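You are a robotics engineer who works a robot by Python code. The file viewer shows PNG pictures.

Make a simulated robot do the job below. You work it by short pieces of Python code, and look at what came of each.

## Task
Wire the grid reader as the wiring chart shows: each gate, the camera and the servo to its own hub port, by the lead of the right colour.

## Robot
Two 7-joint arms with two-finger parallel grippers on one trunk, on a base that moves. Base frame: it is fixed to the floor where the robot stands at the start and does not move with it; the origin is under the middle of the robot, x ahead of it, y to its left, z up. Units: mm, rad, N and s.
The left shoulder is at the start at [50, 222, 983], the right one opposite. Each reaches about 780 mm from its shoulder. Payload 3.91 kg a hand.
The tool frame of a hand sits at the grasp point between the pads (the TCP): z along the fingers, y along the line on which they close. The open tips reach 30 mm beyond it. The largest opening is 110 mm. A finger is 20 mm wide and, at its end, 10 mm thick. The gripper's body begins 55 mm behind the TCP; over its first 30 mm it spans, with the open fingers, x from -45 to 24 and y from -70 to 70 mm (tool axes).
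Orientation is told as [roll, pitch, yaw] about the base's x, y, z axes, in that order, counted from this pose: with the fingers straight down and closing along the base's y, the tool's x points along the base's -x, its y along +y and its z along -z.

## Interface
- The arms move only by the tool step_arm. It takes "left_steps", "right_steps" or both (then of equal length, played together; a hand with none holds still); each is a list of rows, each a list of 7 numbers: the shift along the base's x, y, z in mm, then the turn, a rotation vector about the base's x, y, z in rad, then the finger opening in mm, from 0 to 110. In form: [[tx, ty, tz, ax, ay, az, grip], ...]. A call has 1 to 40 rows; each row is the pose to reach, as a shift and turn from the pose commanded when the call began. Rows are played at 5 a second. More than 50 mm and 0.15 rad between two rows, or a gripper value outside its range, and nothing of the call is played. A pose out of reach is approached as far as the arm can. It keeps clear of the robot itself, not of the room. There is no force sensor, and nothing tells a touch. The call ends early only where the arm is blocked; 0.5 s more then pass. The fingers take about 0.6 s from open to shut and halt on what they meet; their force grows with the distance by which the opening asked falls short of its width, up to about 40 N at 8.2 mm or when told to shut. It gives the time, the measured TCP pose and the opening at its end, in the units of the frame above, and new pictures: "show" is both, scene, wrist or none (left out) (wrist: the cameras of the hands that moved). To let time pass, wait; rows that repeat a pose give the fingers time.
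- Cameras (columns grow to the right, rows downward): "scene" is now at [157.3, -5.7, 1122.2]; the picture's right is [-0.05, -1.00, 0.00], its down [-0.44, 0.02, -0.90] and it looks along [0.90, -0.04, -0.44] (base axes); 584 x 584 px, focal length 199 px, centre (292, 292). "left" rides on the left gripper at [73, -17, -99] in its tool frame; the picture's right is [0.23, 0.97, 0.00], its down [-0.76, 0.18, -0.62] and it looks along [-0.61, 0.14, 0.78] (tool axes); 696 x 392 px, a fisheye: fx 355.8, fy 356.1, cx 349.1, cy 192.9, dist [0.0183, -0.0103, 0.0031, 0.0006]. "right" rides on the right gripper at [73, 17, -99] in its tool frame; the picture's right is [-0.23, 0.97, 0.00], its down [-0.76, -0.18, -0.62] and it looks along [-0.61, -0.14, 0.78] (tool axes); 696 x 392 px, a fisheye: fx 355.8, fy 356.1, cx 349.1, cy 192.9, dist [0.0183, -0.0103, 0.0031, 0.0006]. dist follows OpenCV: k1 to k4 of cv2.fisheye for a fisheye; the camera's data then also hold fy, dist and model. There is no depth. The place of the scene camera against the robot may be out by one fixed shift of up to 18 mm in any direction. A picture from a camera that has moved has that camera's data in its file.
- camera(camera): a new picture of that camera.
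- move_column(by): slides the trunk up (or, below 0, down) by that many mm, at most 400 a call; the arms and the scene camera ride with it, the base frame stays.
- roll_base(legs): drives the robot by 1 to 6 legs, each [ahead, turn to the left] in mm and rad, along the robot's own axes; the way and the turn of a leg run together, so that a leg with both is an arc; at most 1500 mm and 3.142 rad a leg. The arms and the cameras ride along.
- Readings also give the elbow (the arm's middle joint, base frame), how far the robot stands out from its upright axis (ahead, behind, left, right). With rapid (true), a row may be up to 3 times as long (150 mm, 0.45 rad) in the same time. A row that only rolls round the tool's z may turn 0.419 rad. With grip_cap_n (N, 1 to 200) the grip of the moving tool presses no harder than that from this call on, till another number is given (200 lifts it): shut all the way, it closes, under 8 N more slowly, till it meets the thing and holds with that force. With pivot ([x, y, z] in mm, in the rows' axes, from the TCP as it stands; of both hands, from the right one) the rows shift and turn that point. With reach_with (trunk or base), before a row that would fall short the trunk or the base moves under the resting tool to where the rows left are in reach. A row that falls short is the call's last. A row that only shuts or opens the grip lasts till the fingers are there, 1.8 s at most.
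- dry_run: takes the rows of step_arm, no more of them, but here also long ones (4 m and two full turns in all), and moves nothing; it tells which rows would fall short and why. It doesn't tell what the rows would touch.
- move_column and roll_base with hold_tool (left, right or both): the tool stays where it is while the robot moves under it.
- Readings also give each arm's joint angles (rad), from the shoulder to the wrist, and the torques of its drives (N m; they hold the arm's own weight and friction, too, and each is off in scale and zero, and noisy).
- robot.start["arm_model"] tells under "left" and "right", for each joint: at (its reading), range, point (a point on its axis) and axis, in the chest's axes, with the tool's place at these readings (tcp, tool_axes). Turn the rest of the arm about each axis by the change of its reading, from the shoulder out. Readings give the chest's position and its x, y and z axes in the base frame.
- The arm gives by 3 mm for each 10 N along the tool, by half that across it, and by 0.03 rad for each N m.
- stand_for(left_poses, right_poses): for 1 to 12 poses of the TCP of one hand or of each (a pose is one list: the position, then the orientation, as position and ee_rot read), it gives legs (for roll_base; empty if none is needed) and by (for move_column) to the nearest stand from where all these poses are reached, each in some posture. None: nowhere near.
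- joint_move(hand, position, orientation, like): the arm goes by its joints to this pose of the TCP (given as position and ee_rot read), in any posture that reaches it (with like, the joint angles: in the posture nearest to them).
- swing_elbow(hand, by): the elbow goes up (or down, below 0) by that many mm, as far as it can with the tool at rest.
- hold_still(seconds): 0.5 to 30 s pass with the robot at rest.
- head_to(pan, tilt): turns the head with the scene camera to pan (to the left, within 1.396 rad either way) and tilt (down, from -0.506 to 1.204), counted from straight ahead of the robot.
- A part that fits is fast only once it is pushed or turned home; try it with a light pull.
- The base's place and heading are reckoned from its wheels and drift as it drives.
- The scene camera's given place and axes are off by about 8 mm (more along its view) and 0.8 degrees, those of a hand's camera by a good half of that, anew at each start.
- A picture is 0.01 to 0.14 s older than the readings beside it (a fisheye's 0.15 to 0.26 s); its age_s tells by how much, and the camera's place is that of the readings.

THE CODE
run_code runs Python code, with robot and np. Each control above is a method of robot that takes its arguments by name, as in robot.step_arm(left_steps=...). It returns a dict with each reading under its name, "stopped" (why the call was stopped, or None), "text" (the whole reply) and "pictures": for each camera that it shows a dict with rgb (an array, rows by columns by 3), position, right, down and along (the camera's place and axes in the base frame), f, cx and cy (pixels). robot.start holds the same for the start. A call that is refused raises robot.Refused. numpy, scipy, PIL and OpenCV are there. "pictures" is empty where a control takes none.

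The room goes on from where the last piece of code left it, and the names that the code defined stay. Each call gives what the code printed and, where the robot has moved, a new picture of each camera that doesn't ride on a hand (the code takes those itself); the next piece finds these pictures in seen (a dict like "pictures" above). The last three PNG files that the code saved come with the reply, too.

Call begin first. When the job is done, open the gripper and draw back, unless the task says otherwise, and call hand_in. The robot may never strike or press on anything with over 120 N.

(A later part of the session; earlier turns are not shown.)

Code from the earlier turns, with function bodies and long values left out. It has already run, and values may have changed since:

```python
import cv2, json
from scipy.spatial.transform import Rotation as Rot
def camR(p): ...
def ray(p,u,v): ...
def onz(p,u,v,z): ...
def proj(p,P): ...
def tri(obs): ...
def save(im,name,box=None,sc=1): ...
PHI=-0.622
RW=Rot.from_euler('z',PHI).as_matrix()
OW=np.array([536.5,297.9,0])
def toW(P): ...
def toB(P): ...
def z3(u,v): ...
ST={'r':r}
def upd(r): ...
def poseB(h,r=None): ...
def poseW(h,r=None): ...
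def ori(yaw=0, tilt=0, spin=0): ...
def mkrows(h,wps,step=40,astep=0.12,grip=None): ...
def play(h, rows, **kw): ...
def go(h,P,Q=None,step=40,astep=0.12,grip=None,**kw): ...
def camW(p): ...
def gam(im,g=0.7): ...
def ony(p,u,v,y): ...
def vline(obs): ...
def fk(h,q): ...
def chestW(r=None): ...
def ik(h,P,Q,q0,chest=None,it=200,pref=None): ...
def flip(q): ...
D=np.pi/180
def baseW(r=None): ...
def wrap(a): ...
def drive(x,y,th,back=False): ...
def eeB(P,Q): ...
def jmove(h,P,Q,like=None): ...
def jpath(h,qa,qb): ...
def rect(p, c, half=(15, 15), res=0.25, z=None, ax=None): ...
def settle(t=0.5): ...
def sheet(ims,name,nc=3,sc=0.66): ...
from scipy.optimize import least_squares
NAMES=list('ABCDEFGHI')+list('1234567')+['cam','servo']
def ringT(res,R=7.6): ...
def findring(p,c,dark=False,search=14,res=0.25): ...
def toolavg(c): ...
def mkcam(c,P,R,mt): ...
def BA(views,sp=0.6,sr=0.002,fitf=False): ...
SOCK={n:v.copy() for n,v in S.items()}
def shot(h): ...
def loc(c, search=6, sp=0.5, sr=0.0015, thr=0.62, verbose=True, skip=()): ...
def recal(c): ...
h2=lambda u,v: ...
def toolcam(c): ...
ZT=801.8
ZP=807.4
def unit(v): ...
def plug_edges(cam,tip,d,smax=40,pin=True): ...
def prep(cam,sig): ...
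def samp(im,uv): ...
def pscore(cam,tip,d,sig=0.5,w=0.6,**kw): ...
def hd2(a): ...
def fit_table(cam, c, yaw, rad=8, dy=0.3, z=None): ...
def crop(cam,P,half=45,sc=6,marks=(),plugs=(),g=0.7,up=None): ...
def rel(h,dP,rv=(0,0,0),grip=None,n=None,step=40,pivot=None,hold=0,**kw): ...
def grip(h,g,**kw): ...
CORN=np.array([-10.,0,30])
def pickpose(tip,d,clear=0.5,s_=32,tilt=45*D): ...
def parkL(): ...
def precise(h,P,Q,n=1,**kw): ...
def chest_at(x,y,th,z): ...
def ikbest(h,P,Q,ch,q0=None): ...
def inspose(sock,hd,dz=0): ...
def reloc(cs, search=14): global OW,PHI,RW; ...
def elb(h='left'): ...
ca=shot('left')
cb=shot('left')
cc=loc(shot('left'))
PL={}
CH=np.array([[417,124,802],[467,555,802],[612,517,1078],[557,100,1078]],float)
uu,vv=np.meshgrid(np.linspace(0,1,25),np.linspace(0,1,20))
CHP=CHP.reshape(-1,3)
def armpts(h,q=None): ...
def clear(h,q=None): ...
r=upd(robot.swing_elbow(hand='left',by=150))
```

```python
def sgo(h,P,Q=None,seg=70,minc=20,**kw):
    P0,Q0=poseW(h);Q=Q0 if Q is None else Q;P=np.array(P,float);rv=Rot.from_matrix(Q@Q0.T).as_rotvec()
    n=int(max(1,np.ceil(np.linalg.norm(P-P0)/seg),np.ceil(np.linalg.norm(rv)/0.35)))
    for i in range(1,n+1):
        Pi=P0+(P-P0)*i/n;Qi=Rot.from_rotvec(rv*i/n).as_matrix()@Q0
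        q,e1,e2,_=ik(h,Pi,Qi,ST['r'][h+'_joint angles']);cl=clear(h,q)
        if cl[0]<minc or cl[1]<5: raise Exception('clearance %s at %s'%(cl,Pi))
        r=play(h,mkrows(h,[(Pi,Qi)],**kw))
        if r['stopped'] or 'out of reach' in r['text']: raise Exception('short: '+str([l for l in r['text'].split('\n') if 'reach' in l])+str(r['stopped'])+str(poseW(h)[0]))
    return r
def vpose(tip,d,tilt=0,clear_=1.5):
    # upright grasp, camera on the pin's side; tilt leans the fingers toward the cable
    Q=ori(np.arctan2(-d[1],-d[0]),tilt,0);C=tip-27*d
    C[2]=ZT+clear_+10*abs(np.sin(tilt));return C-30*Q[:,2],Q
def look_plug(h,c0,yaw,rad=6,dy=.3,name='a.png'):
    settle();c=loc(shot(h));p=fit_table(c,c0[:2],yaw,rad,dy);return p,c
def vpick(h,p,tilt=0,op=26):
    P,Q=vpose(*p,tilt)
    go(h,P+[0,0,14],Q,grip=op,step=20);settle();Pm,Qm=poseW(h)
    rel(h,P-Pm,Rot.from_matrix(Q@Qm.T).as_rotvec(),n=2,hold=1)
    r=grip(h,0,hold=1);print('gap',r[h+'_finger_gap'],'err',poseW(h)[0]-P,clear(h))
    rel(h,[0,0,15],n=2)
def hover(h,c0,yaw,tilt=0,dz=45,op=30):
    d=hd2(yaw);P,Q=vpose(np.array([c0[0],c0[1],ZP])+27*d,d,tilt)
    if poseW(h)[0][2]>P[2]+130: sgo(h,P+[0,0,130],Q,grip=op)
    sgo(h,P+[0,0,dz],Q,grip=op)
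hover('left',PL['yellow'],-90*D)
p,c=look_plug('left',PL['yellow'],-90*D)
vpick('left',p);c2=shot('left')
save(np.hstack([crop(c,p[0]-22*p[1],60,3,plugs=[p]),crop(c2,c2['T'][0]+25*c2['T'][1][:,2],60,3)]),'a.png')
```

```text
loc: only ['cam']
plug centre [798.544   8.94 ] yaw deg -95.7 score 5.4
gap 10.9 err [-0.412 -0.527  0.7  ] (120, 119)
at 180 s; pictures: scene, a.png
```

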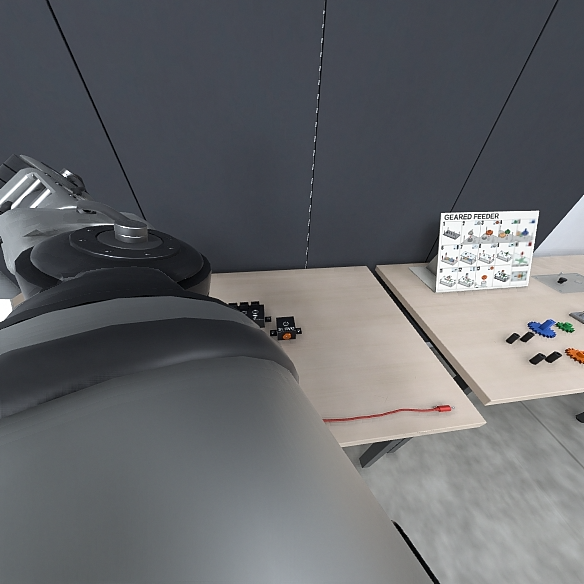

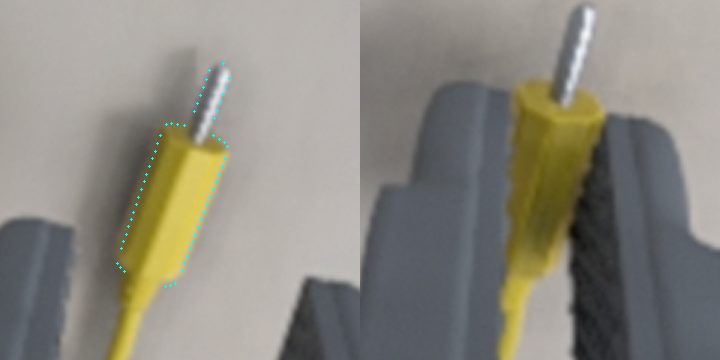

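```python
sgo('left',[810,-30,980],ori(90*D,0));sgo('left',[810,-120,1200],ori(90*D,0));settle()
c=shot('left')
sgo('left',[760,-350,1200],ori(30*D,0));sgo('left',[700,-520,1200],ori(0,0));settle(1)
print(elb(),ST['r']['left_joint angles'])
upd(robot.head_to(pan=0.6,tilt=0.6))
save(gam(c),'a.png')
```

```text
[ 594. -249. 1377.] [-0.45, 2.347, 0.41, 1.379, 2.278, -1.545, 1.25]
at 200 s; pictures: scene, a.png
```

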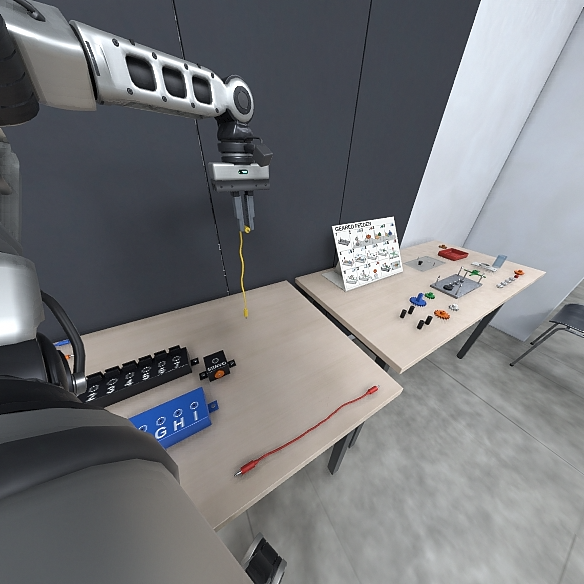

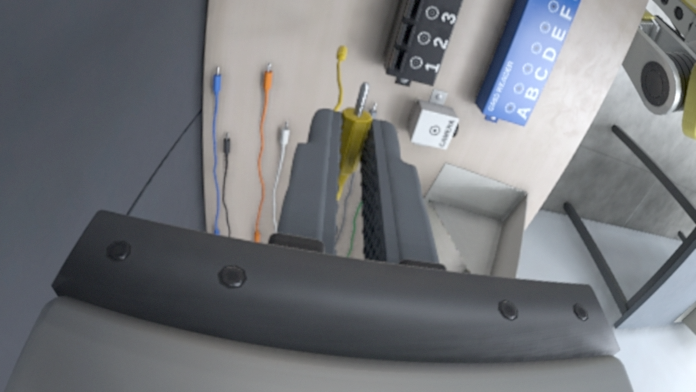

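```python
ct=toolcam(c);sc_=camW(seen['scene']);P,R=poseW('left')
st=dict(sc_);st['position']=R.T@(sc_['position']-P)
for k in('right','down','along'): st[k]=R.T@sc_[k]
print(tri([(ct,342,52),(st,246,314)]))
def lay(Y,x0=760,x1=480,tilt=0):
    h='left'
    sgo(h,[x0,Y,1180],ori(0,tilt))
    Q=ori(0,0)
    play(h,mkrows(h,[([x0-20,Y,1120],Q),([x0-60,Y,1040],Q),([x0-140,Y,940],Q),([x1+20,Y,865],Q),([x1,Y,850],Q)],step=25))
    settle();P,_=poseW(h);rel(h,[0,0,834.5-P[2]],n=2);grip(h,26);rel(h,[0,0,70],step=25);print('laid',poseW(h)[0],elb(),ST['r']['left_joint angles'])
lay(-465)
```

```text
(array([-48.146,  12.6  , 297.857]), [array([9.4, 5.7]), array([ 4. , -0.1])])
laid [ 481.299 -464.396  912.   ] [ 627. -319. 1304.] [-0.951, 2.36, 0.422, 2.33, 1.429, -0.789, 2.463]
at 211 s; pictures: scene
```

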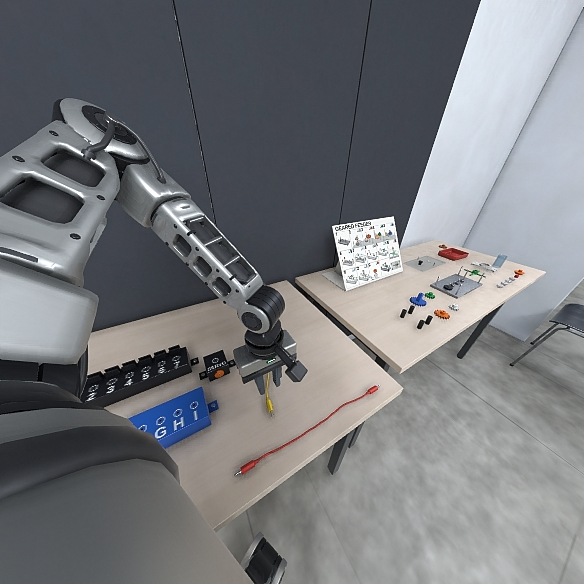

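```python
def toback():
    sgo('left',[700,-350,1000],ori(30*D,0),seg=110,grip=30);sgo('left',[770,-100,1000],ori(90*D,0),seg=110)
toback();sc1=shot('scene')
hover('left',PL['grey'],-90*D)
p,c=look_plug('left',PL['grey'],-90*D)
print(elb(),ST['r']['left_joint angles'],clear('left'))
save(np.hstack([crop(c,p[0]-22*p[1],60,3,plugs=[p]),cv2.resize(sc1['rgb'][280:480,150:350],(360,360),interpolation=cv2.INTER_CUBIC)]),'a.png')
```

```text
loc: only ['cam']
plug centre [739.814  42.686] yaw deg -88.3 score 3.17
[ 537.  -10. 1267.] [0.995, 2.143, -2.124, 1.304, 2.389, -0.764, 1.379] (96, 180)
at 222 s; pictures: scene, a.png
```

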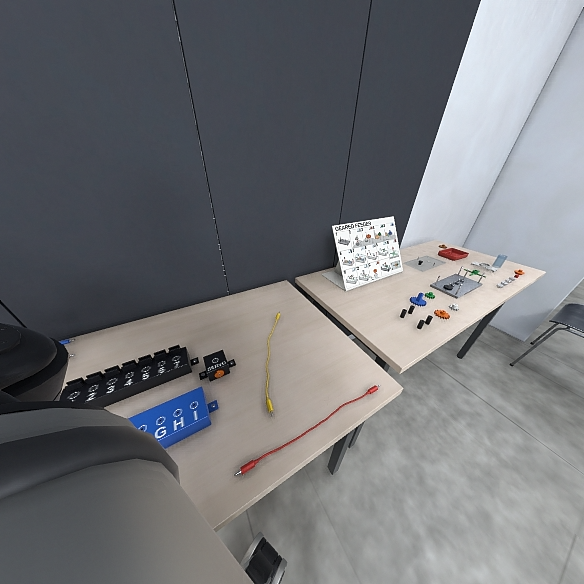

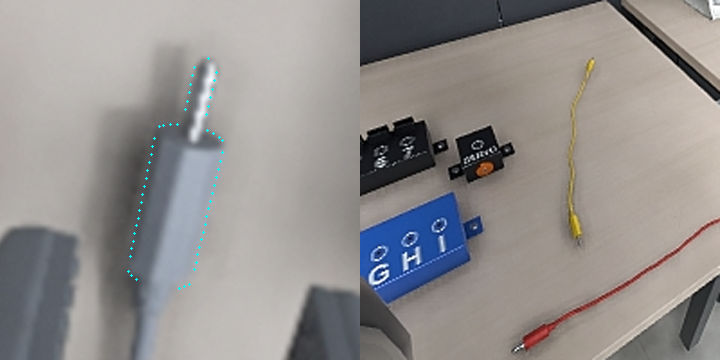

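```python
print(onz(sc1,278,316,ZP),onz(sc1,269,405,ZP))
def lift_out(x=800):
    P,Q=poseW('left')
    sgo('left',[x,P[1]-40,980],ori(90*D,0));sgo('left',[x,-100,1200],ori(90*D,0));settle(1);c=shot('left')
    sgo('left',[740,-350,1200],ori(30*D,0));return c
def lay(Y,x0=740,x1=480,tilt=0,y0=None):
    h='left';y0=Y if y0 is None else y0
    sgo(h,[x0,y0,1180],ori(0,tilt));settle(1.5)
    Q=lambda k:ori(0,tilt*k);yy=lambda k:Y+(y0-Y)*k
    play(h,mkrows(h,[([x0-20,yy(.9),1120],Q(1)),([x0-60,yy(.7),1040],Q(.8)),([x0-140,yy(.4),940],Q(.4)),([x1+20,Y,865],Q(0)),([x1,Y,850],Q(0))],step=25))
    settle();P,_=poseW(h);assert abs(P[2]-850)<6 and abs(P[0]-x1)<6
    rel(h,[0,0,834.5-P[2]],n=2);grip(h,26);rel(h,[0,0,70],step=25);print('laid',poseW(h)[0],elb(),ST['r']['left_joint angles'])
vpick('left',p)
c=lift_out(760);save(gam(c),'a.png')
lay(-725,x0=720,tilt=0.6,y0=-700)
toback()
```

```text
[ 789.815 -625.68   807.4  ] [ 501.071 -460.25   807.4  ]
gap 10.9 err [0.419 0.11  0.4  ] (86, 180)
Traceback (most recent call last):
  File "code36", line 16, in <module>
    lay(-725,x0=720,tilt=0.6,y0=-700)
    ~~~^^^^^^^^^^^^^^^^^^^^^^^^^^^^^^
  File "code36", line 9, in lay
    sgo(h,[x0,y0,1180],ori(0,tilt));settle(1.5)
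    ~~~^^^^^^^^^^^^^^^^^^^^^^^^^^^^
  File "code32", line 10, in sgo
    if r['stopped'] or 'out of reach' in r['text']: raise Exception('short: '+str([l for l in r['text'].split('\n') if 'reach' in l])+str(r['stopped'])+str(poseW(h)[0]))
                                                    ^^^^^^^^^^^^^^^^^^^^^^^^^^^^^^^^^^^^^^^^^^^^^^^^^^^^^^^^^^^^^^^^^^^^^^^^^^^^^^^^^^^^^^^^^^^^^^^^^^^^^^^^^^^^^^^^^^^^^
Exception: short: ['left hand out of reach, approached as far as the arm can: row 2 (row 2: joint 1, 2 at its end (1 is at the shoulder); short by 26.0 mm and 0.052 rad)']None[ 722.084 -675.315 1181.4  ]
at 246 s; pictures: scene, a.png
```

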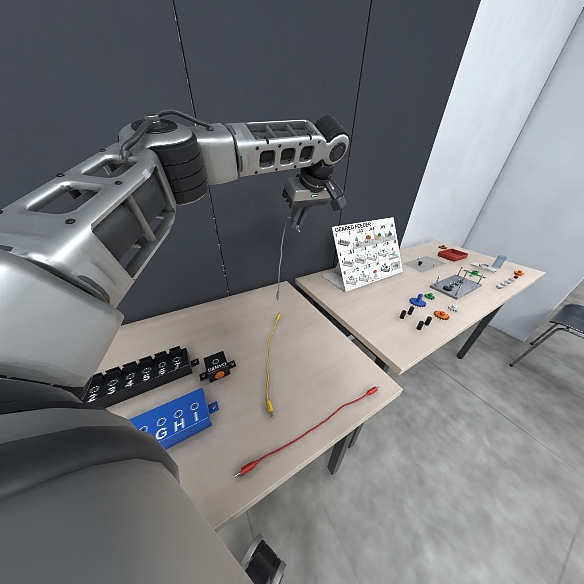

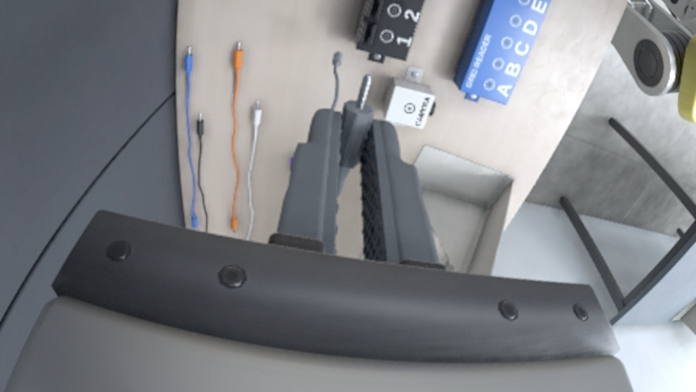

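```python
print(ST['r']['left_joint angles'])
sgo('left',[740,-350,1200],ori(30*D,0),seg=110);sgo('left',[760,-100,1200],ori(90*D,0),seg=110)
print(ST['r']['left_joint angles'],elb())
r=upd(robot.swing_elbow(hand='left',by=-100));print(r['left_joint angles'],elb(),clear('left'))
```

```text
[-1.141, 2.562, 1.258, 1.066, 1.346, -1.669, 1.534]
[0.902, 2.377, -0.951, 1.473, 2.021, -1.721, 1.958] [ 490.  -10. 1335.]
[1.25, 2.199, -0.881, 1.473, 1.726, -2.007, 2.051] [ 520.    4. 1263.] (158, 161)
at 259 s; pictures: scene
```

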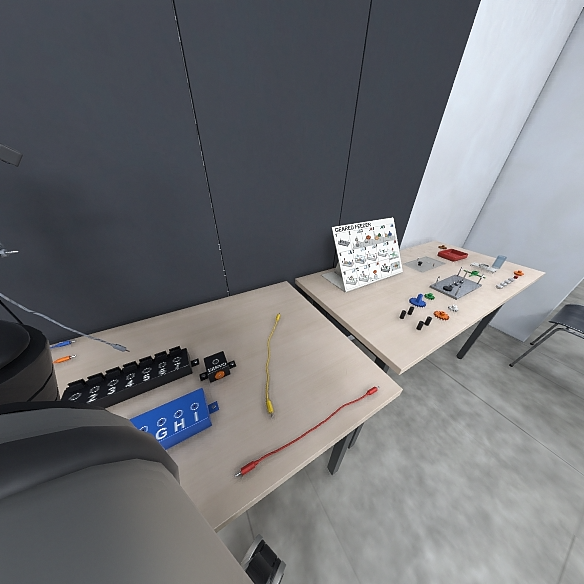

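```python
def jcheck(h,qb,n=9,pr=True):
    qa=np.array(ST['r'][h+'_joint angles']);c,Rc=chestW();m=[]
    for t in np.linspace(0,1,n):
        q=qa*(1-t)+t*np.array(qb);p=Rc@fk(h,q)[0]+c;m.append(np.r_[p,clear(h,q)])
    m=np.array(m)
    if pr: print(np.round(m))
    return m
m,qB,el=ikbest('left',[760,-520,1190],ori(0,0.4),chestW());print(m,qB,el)
jcheck('left',qB);
```

```text
0.32161779237165633 [ 2.38   1.048 -2.161  1.495  1.533 -1.684  1.414] [ 639.087 -240.289 1310.541]
[[ 759. -101. 1198.  158.  161.]
 [ 778. -151. 1150.  138.  136.]
 [ 790. -212. 1116.  142.  122.]
 [ 794. -278. 1098.  166.  120.]
 [ 792. -342. 1095.  203.  130.]
 [ 785. -401. 1105.  246.  148.]
 [ 776. -451. 1125.  283.  172.]
 [ 767. -491. 1154.  313.  199.]
 [ 760. -520. 1190.  334.  217.]]
at 259 s; pictures: none, as the robot has not moved
```

```python
def jseg(h,P,Q,qb,n=4,dry=False,lift=0):
    P0,Q0=poseW(h);qa=np.array(ST['r'][h+'_joint angles']);rv=Rot.from_matrix(Q@Q0.T).as_rotvec();plan=[]
    for i in range(1,n+1):
        t=i/n;Pi=P0+(np.array(P)-P0)*t+[0,0,lift*np.sin(np.pi*t)];Qi=Rot.from_rotvec(rv*t).as_matrix()@Q0
        q,e1,e2,el=ik(h,Pi,Qi,qa*(1-t)+t*np.array(qb));cl=clear(h,q);plan.append((Pi,Qi,q))
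        if dry: print(np.round(Pi),q,round(e1,1),round(e2,3),cl)
        else: assert e1<3 and e2<.02 and cl[0]>25 and cl[1]>15,(Pi,q,e1,e2,cl)
    if dry: return
    for Pi,Qi,q in plan:
        p,o=eeB(Pi,Qi);r=upd(robot.joint_move(hand=h,position=p,orientation=o,like=[float(x) for x in q]))
        assert not r['stopped']
    print('jseg',r[h+'_joint angles'],poseW(h)[0])
sgo('left',[800,-130,1205],ori(60*D,0.45))
print(ST['r']['left_joint angles'])
qB=[2.1,1.0,-1.8,1.3,1.5,-1.65,1.4]
jseg('left',[780,-520,1205],ori(0,0.5),qB,dry=True)
```

```text
[0.78, 2.246, -0.759, 1.599, 1.592, -1.744, 1.662]
[ 795. -228. 1205.] [ 0.878  1.936 -0.526  1.709  1.382 -1.987  1.658] 0.0 0.0 (200, 155)
[ 790. -326. 1205.] [ 2.631  1.513 -2.066  1.717  1.16  -1.987  1.552] 36.4 0.192 (233, 169)
[ 785. -423. 1205.] [ 2.27   1.312 -1.831  1.636  1.248 -1.987  1.499] 0.1 0.001 (288, 191)
[ 780. -520. 1205.] [ 2.199  1.081 -1.875  1.466  1.322 -1.78   1.361] 0.0 0.0 (332, 195)
at 265 s; pictures: scene
```

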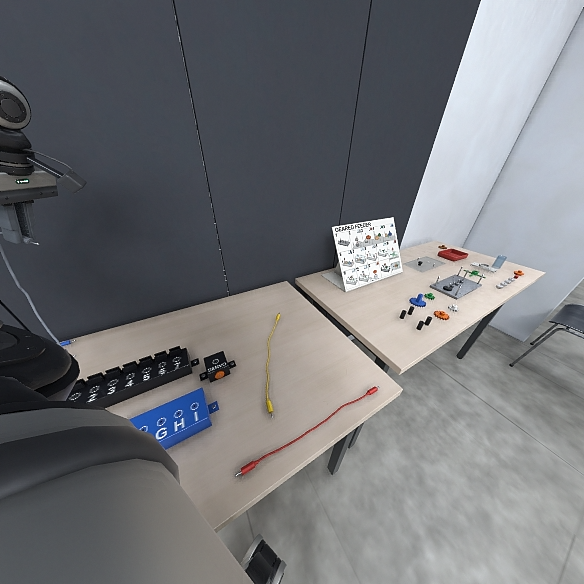

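```python
sgo('left',[850,-130,1205],ori(45*D,0.95))
print(ST['r']['left_joint angles'])
r=upd(robot.swing_elbow(hand='left',by=-150));print(r['left_joint angles'],elb(),clear('left'))
qB=[1.9,1.0,-1.6,1.3,1.3,-1.4,1.4]
jseg('left',[800,-520,1205],ori(0,0.8),qB,dry=True)
```

```text
[0.677, 2.271, -0.853, 1.796, 1.127, -1.497, 1.7]
[1.616, 1.957, -1.208, 1.794, 0.62, -1.939, 1.332] [ 574.  -33. 1204.] (127, 121)
[ 838. -227. 1205.] [ 1.487  1.8   -1.087  1.874  0.723 -1.987  1.388] 0.3 0.002 (165, 134)
[ 825. -325. 1205.] [ 1.796  1.577 -1.355  1.871  0.735 -1.987  1.374] 9.2 0.049 (217, 141)
[ 813. -422. 1205.] [ 1.951  1.365 -1.56   1.785  0.836 -1.95   1.409] 0.0 0.0 (276, 158)
[ 800. -520. 1205.] [ 2.059  1.139 -1.755  1.623  0.969 -1.766  1.412] 0.0 0.0 (323, 171)
at 273 s; pictures: scene
```

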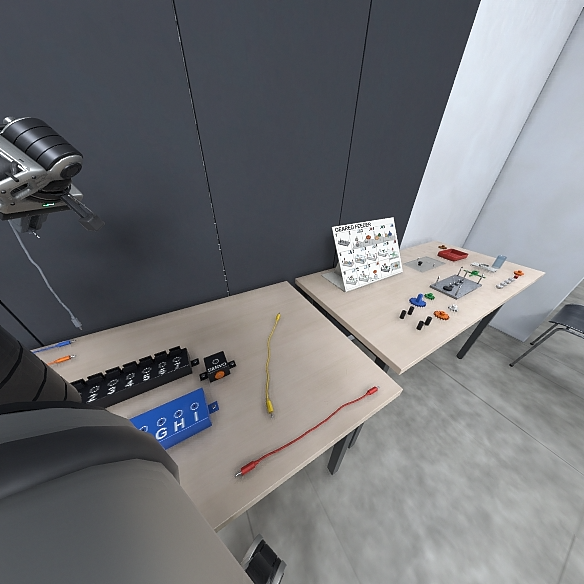

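```python
for P,hd,tl in [([880,-150,1195],10,1.0),([880,-300,1195],-15,1.0),([860,-450,1195],-20,0.9),([800,-600,1195],-15,0.8)]:
    sgo('left',P,ori(hd*D,tl),seg=90);print(ST['r']['left_joint angles'],elb(),clear('left'))
```

```text
[1.73, 2.154, -1.314, 1.88, 0.789, -1.368, 0.923] [ 528.    1. 1185.] (92, 89)
[1.696, 1.948, -1.307, 1.871, 0.96, -1.204, 0.778] [ 576.  -35. 1195.] (122, 87)
[1.63, 1.524, -1.25, 1.752, 0.909, -1.405, 0.923] [ 641. -142. 1205.] (230, 111)
[1.672, 0.99, -1.295, 1.45, 0.824, -1.649, 1.141] [ 654. -297. 1227.] (342, 169)
at 283 s; pictures: scene
```

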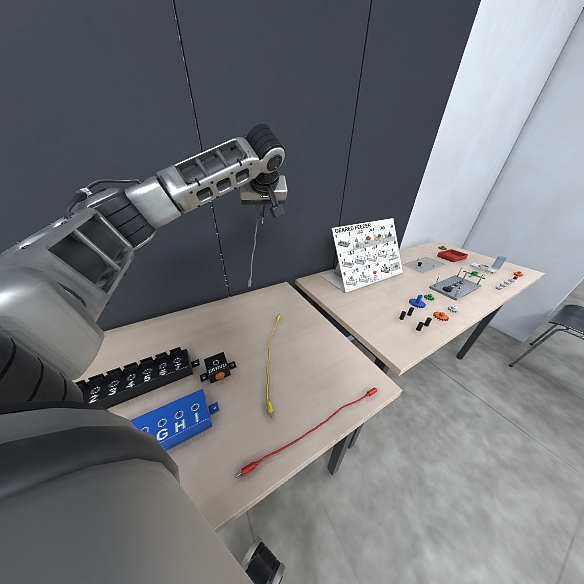

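```python
def onx(p,u,v,x):
    d=ray(p,u,v); return p['position']+d*(x-p['position'][0])/d[0]
sc_=camW(seen['scene']);print(onx(sc_,249,286,860),onx(sc_,249,286,880),onz(sc_,290,281,ZT),onz(sc_,402,391,ZT))
def lay(Y,x0=770,x1=460,tilt=0.6,y0=None):
    h='left';y0=Y if y0 is None else y0
    sgo(h,[x0,y0,1170],ori(0,tilt));settle(3)
    W=[]
    for k,z in [(0.02,1130),(0.2,1095),(0.42,1045),(0.62,985),(0.82,910),(0.95,865),(1,850)]:
        W.append(([x0+(x1-x0)*k,y0+(Y-y0)*k,z],ori(0,tilt*(1-k))))
    play(h,mkrows(h,W,step=20))
    settle();P,_=poseW(h);assert abs(P[2]-850)<6 and abs(P[0]-x1)<6,P
    rel(h,[0,0,834.5-P[2]],n=2);grip(h,26);rel(h,[0,0,70],step=25);print('laid',poseW(h)[0],elb(),ST['r']['left_joint angles'])
lay(-730,x0=745,tilt=0.7,y0=-720)
sgo('left',[600,-560,1100],ori(0,0.1),seg=110);settle();c=shot('left');save(gam(c),'a.png',sc=1.5)
```

```text
[ 860.    -548.812  939.103] [ 880.    -554.135  926.283] [1017.402 -803.599  801.8  ] [ 365.938 -791.068  801.8  ]
laid [ 460.452 -729.126  906.5  ] [ 542. -453. 1092.] [1.147, 0.295, -1.206, 1.194, 1.11, -1.621, 1.918]
at 305 s; pictures: scene, a.png
```

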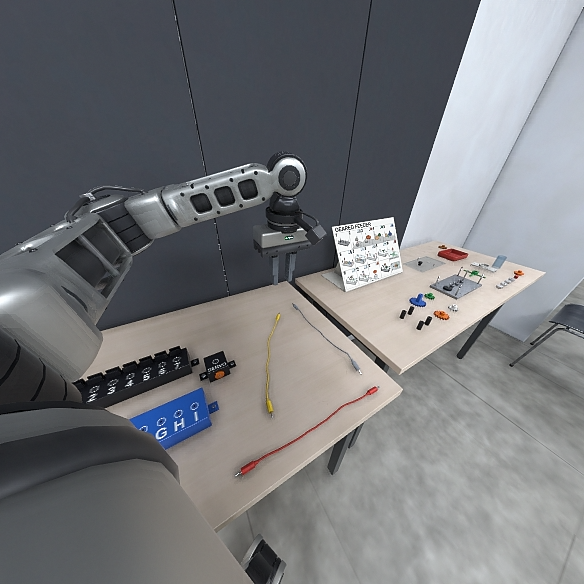

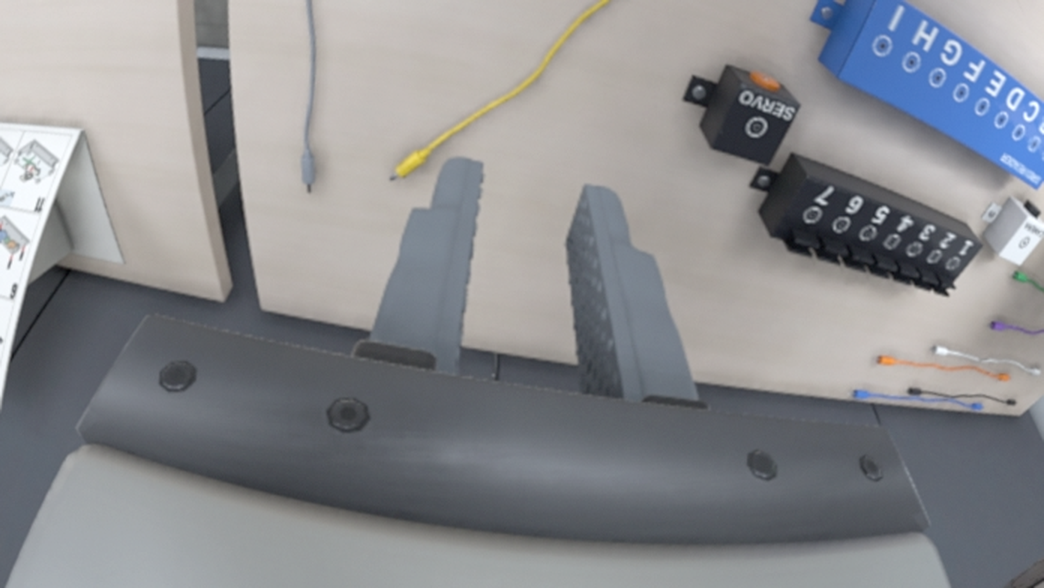

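```python
y=onz(c,412/1.5,163/1.5,ZP);yt=onz(c,391/1.5,180/1.5,ZP);print(y,yt);yaw=np.arctan2(*(yt-y)[[1,0]])
sgo('left',[y[0]-10,y[1]+5,890],ori(yaw,0.25),seg=110)
p,c=look_plug('left',y,yaw,rad=8)
save(crop(c,p[0]-22*p[1],60,3,plugs=[p]),'a.png')
ctr=p[0]-27*p[1];pf=(ctr-27*p[1],-p[1])
vpick('left',pf,tilt=0.25)
sgo('left',[800,-540,850],ori(-12*D,0.25));sgo('left',[812,-465,850],ori(0,0.25));rel('left',[0,0,-14],n=2);grip('left',26);rel('left',[0,0,80])
sgo('left',[830,-380,1080],ori(0,0.6),seg=110)
```

```text
[ 767.656 -628.122  807.4  ] [ 788.741 -644.897  807.4  ]
loc: only []
plug centre [ 769.528 -628.106] yaw deg -39.2 score 5.59
gap 10.6 err [ 0.259 -0.153  0.859] (346, 179)
at 320 s; pictures: scene, a.png
```

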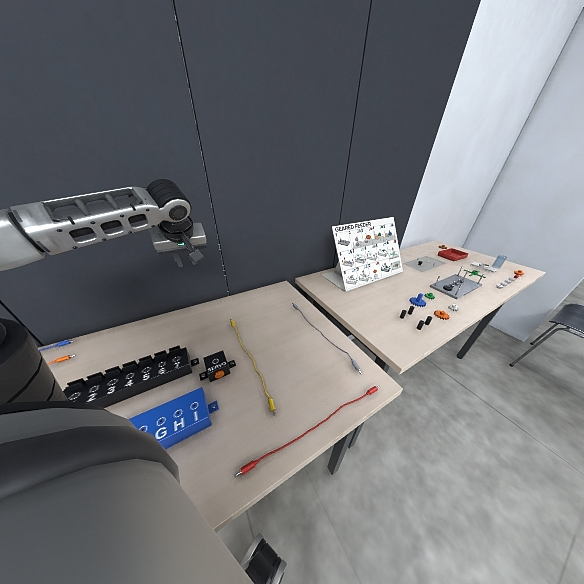

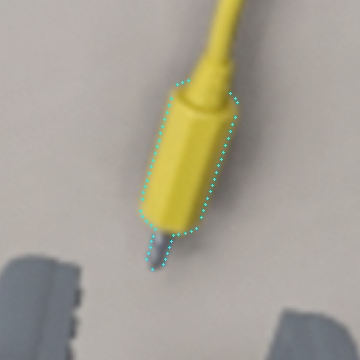

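```python
def J(h='left'): return ST['r'][h+'_joint angles']
def elbow_to(z,h='left'):
    dz=z-elb(h)[2]
    if abs(dz)>10: upd(robot.swing_elbow(hand=h,by=float(dz)))
def toback():
    sgo('left',[830,-380,1080],ori(0,0.6),seg=110,grip=30)
    if abs(J()[0]-1.55)>0.15 : elbow_to(1200)
    sgo('left',[860,-130,1080],ori(30*D,0.6),seg=110);print(J(),elb())
    elbow_to(1300)
    sgo('left',[800,-30,1020],ori(90*D,0),seg=110);print(J(),elb(),clear('left'))
print(J(),elb());toback()
hover('left',PL['green'],-90*D)
p,c=look_plug('left',PL['green'],-90*D)
print(elb(),J(),clear('left'))
save(crop(c,p[0]-22*p[1],60,3,plugs=[p]),'a.png')
```

```text
[1.412, 1.642, -1.293, 1.826, 1.038, -1.517, 1.283] [ 630. -109. 1203.]
[1.388, 2.115, -1.365, 1.724, 1.1, -1.421, 1.286] [ 538.   -4. 1224.]
[1.157, 2.225, -1.529, 1.325, 1.892, -1.353, 1.745] [ 515.    2. 1263.] (155, 120)
Traceback (most recent call last):
  File "code44", line 13, in <module>
    hover('left',PL['green'],-90*D)
    ~~~~~^^^^^^^^^^^^^^^^^^^^^^^^^^
  File "code32", line 27, in hover
    sgo(h,P+[0,0,dz],Q,grip=op)
    ~~~^^^^^^^^^^^^^^^^^^^^^^^^
  File "code32", line 8, in sgo
    if cl[0]<minc or cl[1]<5: raise Exception('clearance %s at %s'%(cl,Pi))
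                              ^^^^^^^^^^^^^^^^^^^^^^^^^^^^^^^^^^^^^^^^^^^^^
Exception: clearance (11, 211) at [708.092 132.849 878.3  ]
at 333 s; pictures: scene
```

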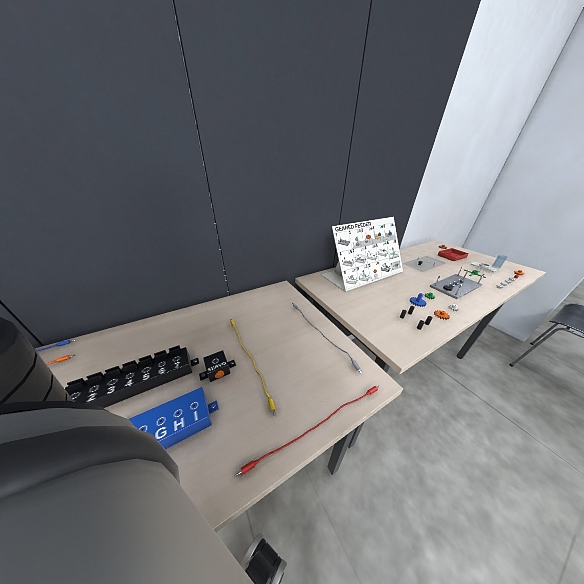

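```python
print(poseW('left')[0],J(),elb(),clear('left'))
r=upd(robot.swing_elbow(hand='left',by=120));print(J(),elb(),clear('left'))
for tl in(0,0.2,0.3):
    P,Q=vpose(PL['green']+[0,-27,0],hd2(-90*D),tl);q,e1,e2,el=ik('left',P,Q,J());print(tl,q,e1,el,clear('left',q))
```

```text
[709.545 134.632 921.9  ] [1.475, 2.424, -1.963, 1.1, 1.855, -1.208, 1.29] [ 456.   40. 1212.] (38, 210)
[0.997, 2.224, -2.262, 1.1, 2.641, -0.899, 1.011] [ 515.    1. 1281.] (77, 210)
0 [ 1.425  2.157 -2.546  0.94   2.484 -0.839  1.047] 0.046204684574765786 [ 519.438    9.747 1204.019] (25, 211)
0.2 [ 1.053  2.008 -2.521  1.161  2.586 -0.542  1.213] 0.003385391100683359 [ 558.963  -23.955 1240.827] (62, 211)
0.3 [ 0.848  1.935 -2.439  1.241  2.551 -0.428  1.358] 0.013664249266645364 [ 578.63   -45.28  1248.462] (81, 211)
at 334 s; pictures: scene
```

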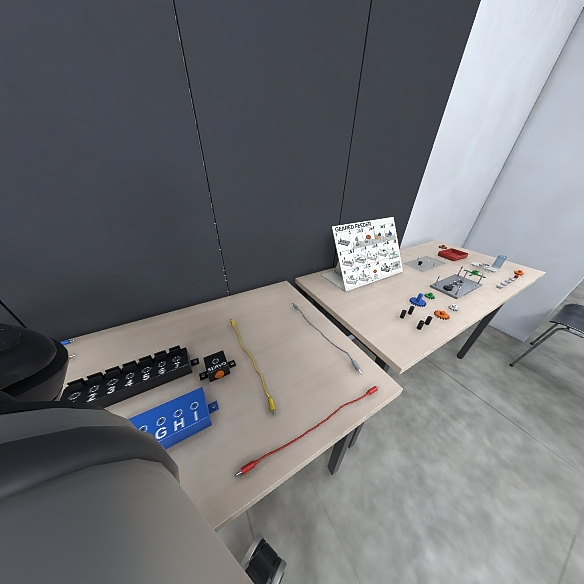

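```python
hover('left',PL['green'],-90*D,tilt=0.3)
p,c=look_plug('left',PL['green'],-90*D)
print(elb(),J(),clear('left'))
save(crop(c,p[0]-22*p[1],60,3,plugs=[p]),'a.png')
assert clear('left')[0]>50
vpick('left',p,tilt=0.3)
def carry():
    sgo('left',[800,40,980],ori(80*D,0.3));sgo('left',[850,-110,1200],ori(45*D,0.9));print(J(),elb())
    elbow_to(1200);print(J(),elb(),clear('left'))
    assert J()[0]>1.4
    for P,hd,tl in [([880,-150,1195],10,1.0),([880,-300,1195],-15,1.0),([860,-450,1195],-20,0.9)]:
        sgo('left',P,ori(hd*D,tl),seg=90)
    print(J(),elb())
carry()
```

```text
loc: only []
plug centre [708.967 132.595] yaw deg -89.9 score 4.71
[ 559.  -36. 1286.] [0.75, 2.08, -2.243, 1.333, 2.391, -0.51, 1.426] (82, 212)
gap 11.2 err [-1.205 -0.918 -0.115] (76, 212)
[0.262, 2.564, -0.976, 1.759, 1.508, -1.012, 1.737] [ 498. -122. 1432.]
[1.578, 2.0, -1.161, 1.759, 0.684, -1.895, 1.304] [ 561.  -22. 1202.] (121, 120)
[1.569, 1.51, -1.169, 1.731, 0.911, -1.41, 0.908] [ 645. -144. 1205.]
at 357 s; pictures: scene, a.png
```

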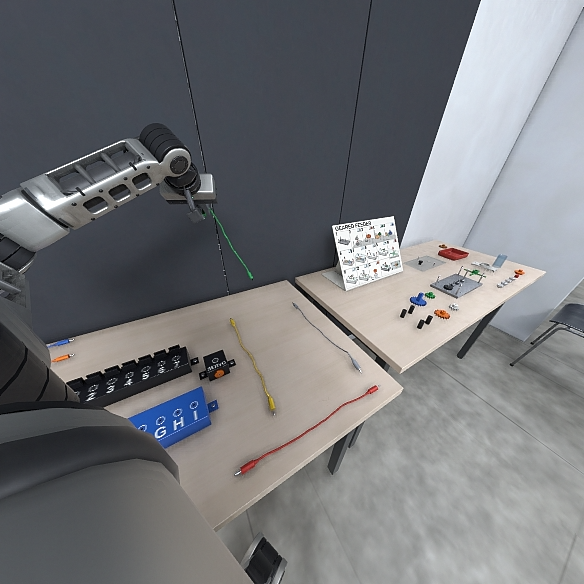

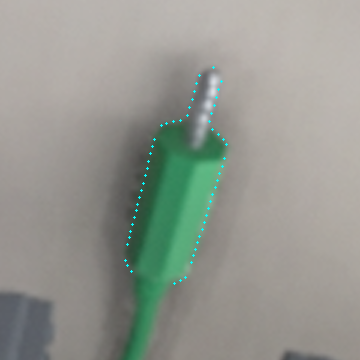

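```python
def lay(Y,x0=770,x1=465,tilt=0.7,y0=None,tp=0):
    h='left';y0=Y if y0 is None else y0
    sgo(h,[x0,y0,1175],ori(0,tilt));settle(6)
    W=[]
    for k,z in [(0.02,1130),(0.2,1095),(0.42,1045),(0.62,985),(0.82,910),(0.95,865),(1,850)]:
        W.append(([x0+(x1-x0)*k,y0+(Y-y0)*k,z],ori(0,tilt*(1-k)+k*tp)))
    play(h,mkrows(h,W,step=20))
    settle();P,_=poseW(h);assert abs(P[2]-850)<6 and abs(P[0]-x1)<6,P
    rel(h,[0,0,ZT+2.7+10*np.sin(tp)+30*np.cos(tp)-P[2]],n=2);grip(h,26);rel(h,[0,0,70],step=25);print('laid',poseW(h)[0],elb(),J())
lay(-597,tp=0.3)
toback()
sgo('left',[800,100,980],ori(90*D,0.3));elbow_to(1340);print(J(),elb(),clear('left'))
hover('left',PL['purple'],-90*D,tilt=0.45)
p,c=look_plug('left',PL['purple'],-90*D)
print(elb(),J(),clear('left'))
save(crop(c,p[0]-22*p[1],60,3,plugs=[p]),'a.png')
```

```text
laid [ 465.565 -599.993  906.2  ] [ 602. -386. 1091.] [1.15, 0.606, -1.433, 1.888, 1.004, -1.789, 2.349]
[1.361, 2.126, -1.365, 1.731, 1.112, -1.396, 1.299] [ 538.   -2. 1230.]
[1.187, 2.213, -1.522, 1.304, 1.862, -1.384, 1.756] [ 519.    0. 1256.] (151, 117)
[0.466, 2.068, -1.845, 1.059, 2.517, -0.881, 1.347] [ 577.  -68. 1305.] (164, 118)
loc: only []
plug centre [797.23 180.83] yaw deg -84.7 score 4.98
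[ 569.  -29. 1189.] [1.487, 1.943, -2.52, 0.693, 1.957, -0.892, 1.45] (92, 124)
at 400 s; pictures: scene, a.png
```

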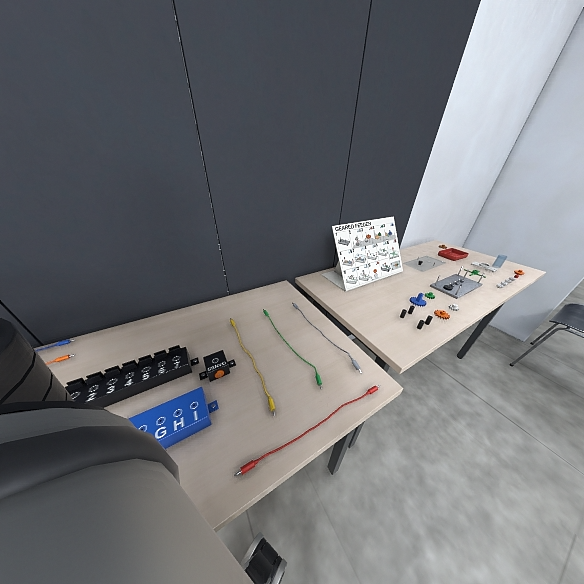

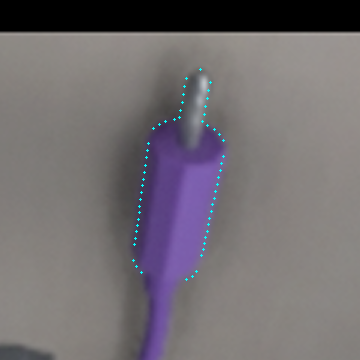

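```python
rel('left',[0,0,10]);r=upd(robot.move_column(by=-35));print(clear('left'),chestW()[0])
vpick('left',p,tilt=0.45)
r=upd(robot.move_column(by=35))
carry()
lay(-686,x0=755,y0=-680,tp=0.45,tilt=0.8)
toback()
sgo('left',[850,50,980],ori(90*D,0.3));elbow_to(1300);print(J(),elb(),clear('left'))
r=upd(robot.move_column(by=-60))
hover('left',PL['white'],-90*D,tilt=0.45)
p,c=look_plug('left',PL['white'],-90*D)
print(elb(),J(),clear('left'))
save(crop(c,p[0]-22*p[1],60,3,plugs=[p]),'a.png')
```

```text
(77, 123) [ 140.446 -296.048 1161.4  ]
gap 10.6 err [-1.83   0.22  -1.363] (78, 120)
[0.761, 2.286, -0.906, 1.765, 1.152, -1.471, 1.618] [ 518.  -34. 1332.]
[1.599, 2.0, -1.168, 1.761, 0.677, -1.897, 1.288] [ 561.  -23. 1197.] (117, 120)
[1.606, 1.51, -1.21, 1.735, 0.904, -1.419, 0.904] [ 643. -146. 1201.]
laid [ 464.221 -687.026  905.8  ] [ 547. -449. 1075.] [1.133, 0.312, -1.351, 1.484, 0.785, -1.869, 2.166]
[1.384, 2.108, -1.335, 1.712, 1.107, -1.445, 1.271] [ 541.   -7. 1220.]
[1.169, 2.222, -1.525, 1.312, 1.881, -1.368, 1.742] [ 519.    3. 1261.] (153, 119)
[0.136, 1.955, -1.576, 0.901, 2.656, -0.963, 1.363] [ 611. -108. 1283.] (223, 66)
loc: only []
plug centre [865.933 102.354] yaw deg -89.2 score 3.5
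[ 625. -105. 1159.] [0.183, 1.737, -1.663, 0.625, 2.541, -0.972, 1.398] (174, 53)
at 463 s; pictures: scene, a.png
```

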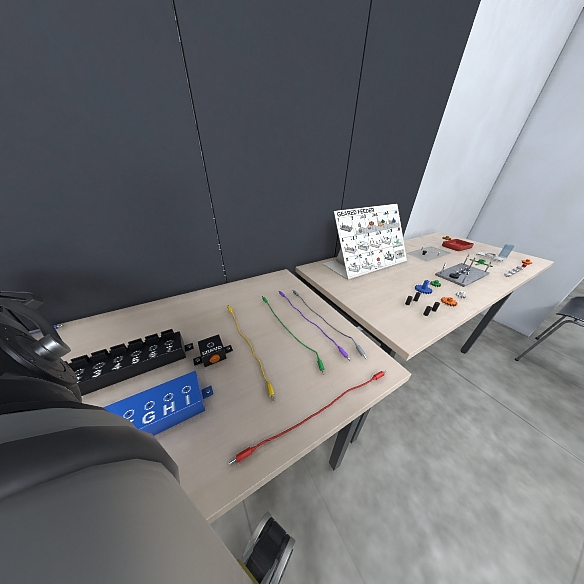

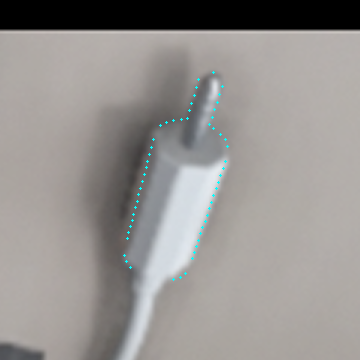

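```python
def colto(z):
    dz=z-chestW()[0][2]
    if abs(dz)>4: upd(robot.move_column(by=float(dz)))
rel('left',[0,0,10]);colto(1110);print(clear('left'),chestW()[0])
vpick('left',p,tilt=0.45)
colto(1200)
carry()
lay(-553,x0=775,tp=0.45,tilt=0.8)
toback()
sgo('left',[870,-20,980],ori(90*D,0.3));print(J(),elb(),clear('left'))
colto(1140)
hover('left',PL['orange'],-90*D,tilt=0.45)
p,c=look_plug('left',PL['orange'],-90*D)
print(elb(),J(),clear('left'))
save(crop(c,p[0]-22*p[1],60,3,plugs=[p]),'a.png');save(gam(c),'b.png')
```

```text
(170, 53) [ 139.886 -297.675 1113.6  ]
gap 11.1 err [0.821 1.412 0.037] (168, 53)
[0.241, 2.569, -0.984, 1.775, 1.497, -0.984, 1.77] [ 498. -122. 1435.]
[1.607, 2.004, -1.196, 1.773, 0.675, -1.89, 1.312] [ 568.  -23. 1205.] (121, 119)
[1.684, 1.525, -1.325, 1.752, 0.908, -1.389, 0.935] [ 643. -140. 1211.]
laid [ 465.119 -553.528  906.3  ] [ 609. -372. 1094.] [1.122, 0.642, -1.536, 2.063, 0.876, -1.901, 2.501]
[1.487, 2.1, -1.412, 1.709, 1.063, -1.464, 1.258] [ 542.   -2. 1212.]
[1.178, 2.222, -1.536, 1.321, 1.869, -1.36, 1.751] [ 518.    3. 1262.] (154, 120)
[1.04, 1.89, -1.559, 0.976, 1.686, -1.321, 1.789] [ 588.  -60. 1237.] (172, 50)
loc: only []
plug centre [905.089  11.071] yaw deg -90.3 score 5.18
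[ 631. -116. 1135.] [0.984, 1.611, -1.689, 0.56, 1.728, -1.253, 1.677] (180, 13)
at 523 s; pictures: scene, a.png, b.png
```

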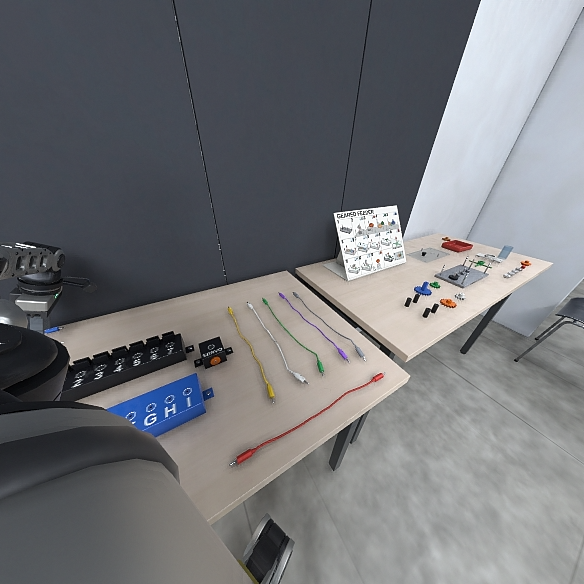

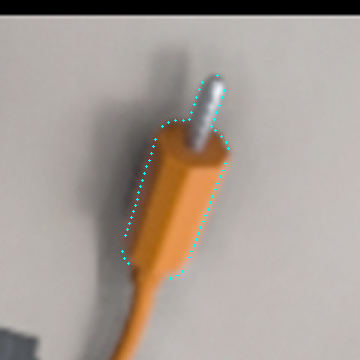

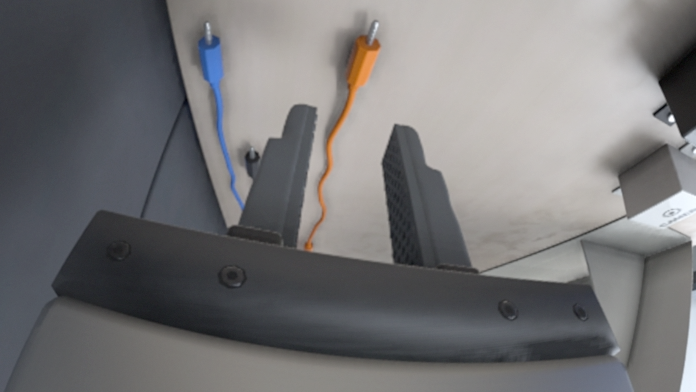

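```python
pblue=fit_table(c,onz(c,210,60,ZP)[:2],-90*D,rad=4);print(onz(c,252,160,ZP),'wall',onz(c,167,5,ZT),onz(c,188,100,ZT),onz(c,228,228,ZT))
print('blue cable',[onz(c,*uv,ZT+2).round() for uv in [(217,95),(220,130),(228,160),(233,185),(241,205)]])
rel('left',[0,0,10]);colto(1110)
vpick('left',p,tilt=0.45)
colto(1200)
carry()
lay(-642,x0=765,tp=0.45,tilt=0.8)
toback()
sgo('left',[860,40,980],ori(60*D,0.45));settle();c=shot('left');save(gam(c),'b.png',sc=2);print(J(),elb(),clear('left'))
```

```text
plug centre [982.74   29.111] yaw deg -89.7 score 5.26
[962.217 131.06  807.4  ] wall [1005.997   -1.332  801.8  ] [1006.141   75.634  801.8  ] [1004.754  334.522  801.8  ]
blue cable [array([984.,  63., 804.]), array([986., 102., 804.]), array([984., 145., 804.]), array([984., 192., 804.]), array([979., 239., 804.])]
gap 11.2 err [1.53  0.582 0.937] (181, 14)
[0.585, 2.372, -0.906, 1.766, 1.26, -1.339, 1.681] [ 513.  -58. 1374.]
[1.641, 1.988, -1.197, 1.763, 0.651, -1.92, 1.279] [ 569.  -26. 1196.] (117, 119)
[1.672, 1.515, -1.295, 1.742, 0.913, -1.403, 0.925] [ 644. -143. 1209.]
laid [ 464.17  -640.771  904.3  ] [ 577. -429. 1099.] [1.194, 0.438, -1.504, 1.696, 0.902, -1.836, 2.335]
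[1.318, 2.119, -1.321, 1.716, 1.133, -1.4, 1.288] [ 539.   -9. 1230.]
[1.164, 2.225, -1.518, 1.312, 1.892, -1.374, 1.744] [ 515.    3. 1261.] (153, 120)
[1.086, 2.094, -1.691, 1.204, 1.534, -1.035, 1.391] [ 548.  -20. 1252.] (153, 78)
at 582 s; pictures: scene, b.png
```

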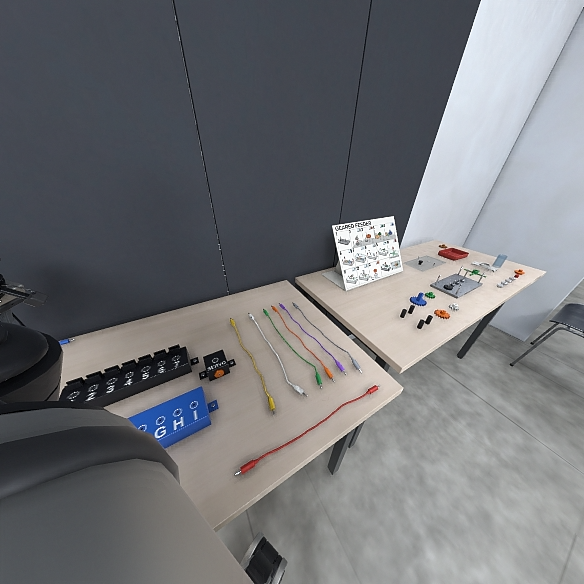

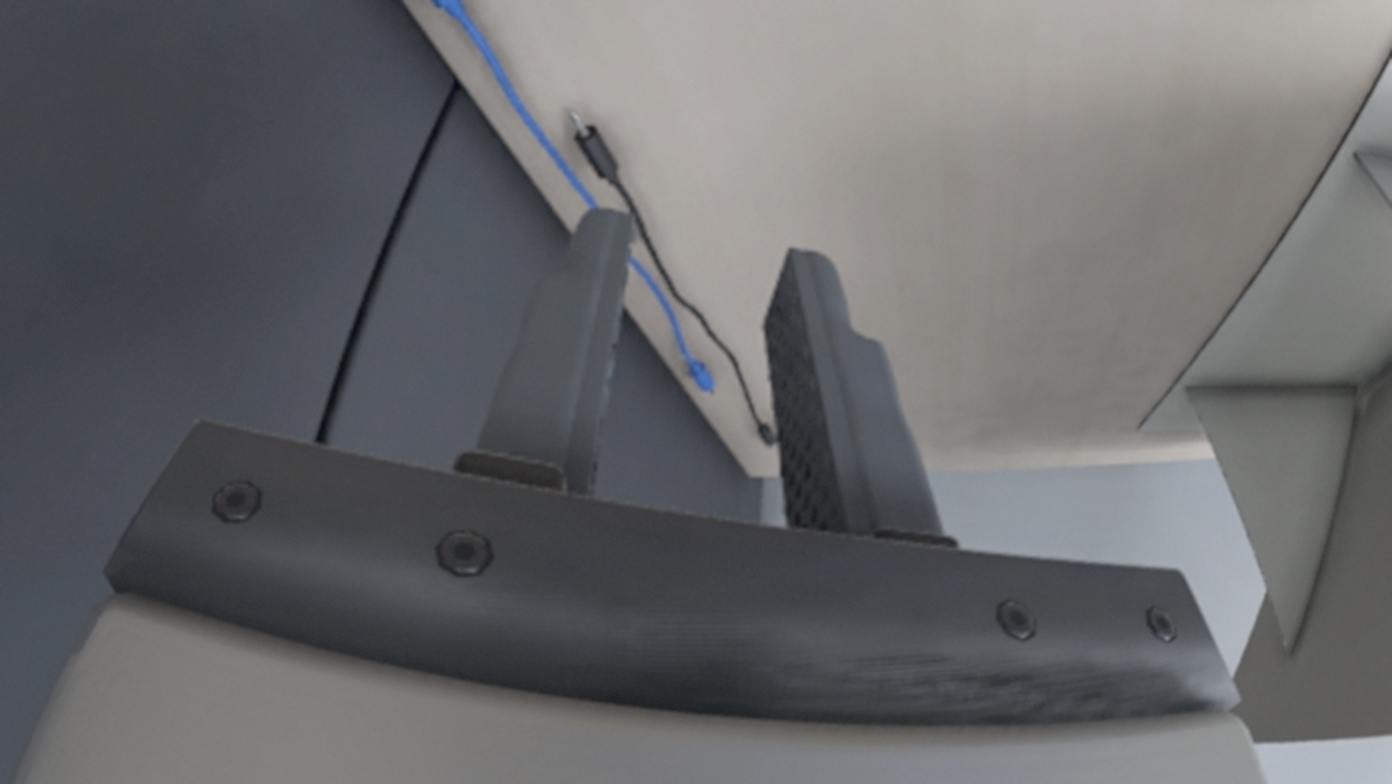

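```python
pblk=fit_table(c,onz(c,*h2(597,150),ZP)[:2],-90*D,rad=4)
def rakepose(C,hd,tl):
    Q=ori(hd,tl,np.pi);return np.array(C,float)-Q@CORN,Q
sgo('left',[800,-30,1000],ori(40*D,0.3),grip=0)
for sp in(1.0,2.1,np.pi): sgo('left',[800,-30,1000],ori(40*D,0.3,sp))
sgo('left',[850,20,960],ori(25*D,48*D,np.pi));print(J(),elb(),clear('left'))
c0,Rc=chestW()
for cz in(1120,1060):
  for C,hd,tl in[([980,132,ZT+5],25,48),([990,70,ZT+1],8,52),([990,70,ZT+1],0,52)]:
    P,Q=rakepose(C,hd*D,tl*D);print(cz,C,*ik('left',P,Q,J(),(np.r_[c0[:2],cz],Rc)))
```

```text
plug centre [960.763 141.118] yaw deg -90.1 score 3.51
[1.285, 2.328, -1.936, 1.649, 0.663, -0.623, -1.567] [ 486.   27. 1242.] (96, 122)
1120 [980, 132, 806.8] [ 2.46   1.924 -2.462  0.223  1.574 -0.46  -2.982] 1.6312445931195185 0.2018107588460718 [ 596.417  -75.655 1039.566]
1120 [990, 70, 802.8] [ 0.537  1.516 -2.546  0.59   1.745  0.475 -1.558] 0.024331139774994997 9.327683991175062e-05 [ 628.151 -110.549 1087.968]
1120 [990, 70, 802.8] [ 2.247  1.97  -2.546  0.375 -0.591  0.466 -0.953] 0.029773857288179724 0.00012421162633998462 [ 580.044  -54.081 1041.212]
1060 [980, 132, 806.8] [ 1.634  1.907 -2.244  0.542  1.917 -0.422 -2.904] 0.012927377782592597 1.6849577513780993e-05 [ 582.224  -41.369 1042.386]
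1060 [990, 70, 802.8] [ 0.627  1.79  -2.129  0.782  1.167  0.313 -1.491] 0.04005858292973301 4.6426047457697906e-05 [ 609.663  -78.635 1092.944]
1060 [990, 70, 802.8] [ 0.85   1.749 -2.434  0.65   1.153  0.508 -1.492] 0.00853599133511097 1.1486952953362056e-05 [ 609.184  -75.328 1075.079]
at 596 s; pictures: scene
```

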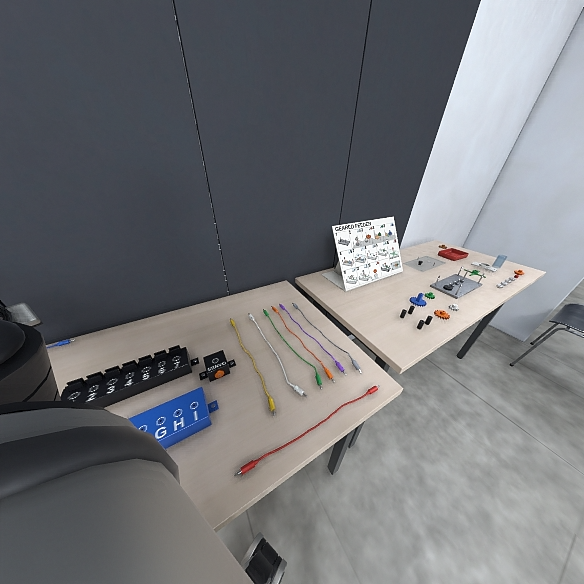

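```python
P,Q=rakepose([979,139,ZT+5],28*D,48*D)
sgo('left',P+[-25,-10,190],Q);print(J(),elb(),clear('left'))
colto(1060);print(poseW('left')[0],J(),elb(),clear('left'))
go('left',P+[0,0,22],Q,step=15);settle();c=shot('left');print(J(),elb(),clear('left'),poseW('left')[0]-P)
pblk=fit_table(c,[961,141],-90*D,rad=4,dy=.15)
save(gam(c),'a.png',(150,0,550,260),3)
```

```text
[1.185, 2.084, -1.84, 0.895, 1.637, -0.475, -2.505] [ 550.  -17. 1238.] (125, 33)
[940.458 122.474 895.8  ] [1.197, 2.082, -1.847, 0.897, 1.62, -0.473, -2.494] [ 550.  -15. 1110.] (60, 32)
[1.595, 1.908, -2.138, 0.531, 1.791, -0.48, -2.806] [ 581.  -45. 1050.] (92, 7) [-0.587  0.291 20.995]
plug centre [962.163 152.073] yaw deg -101.8 score 2.7
at 603 s; pictures: scene, a.png
```

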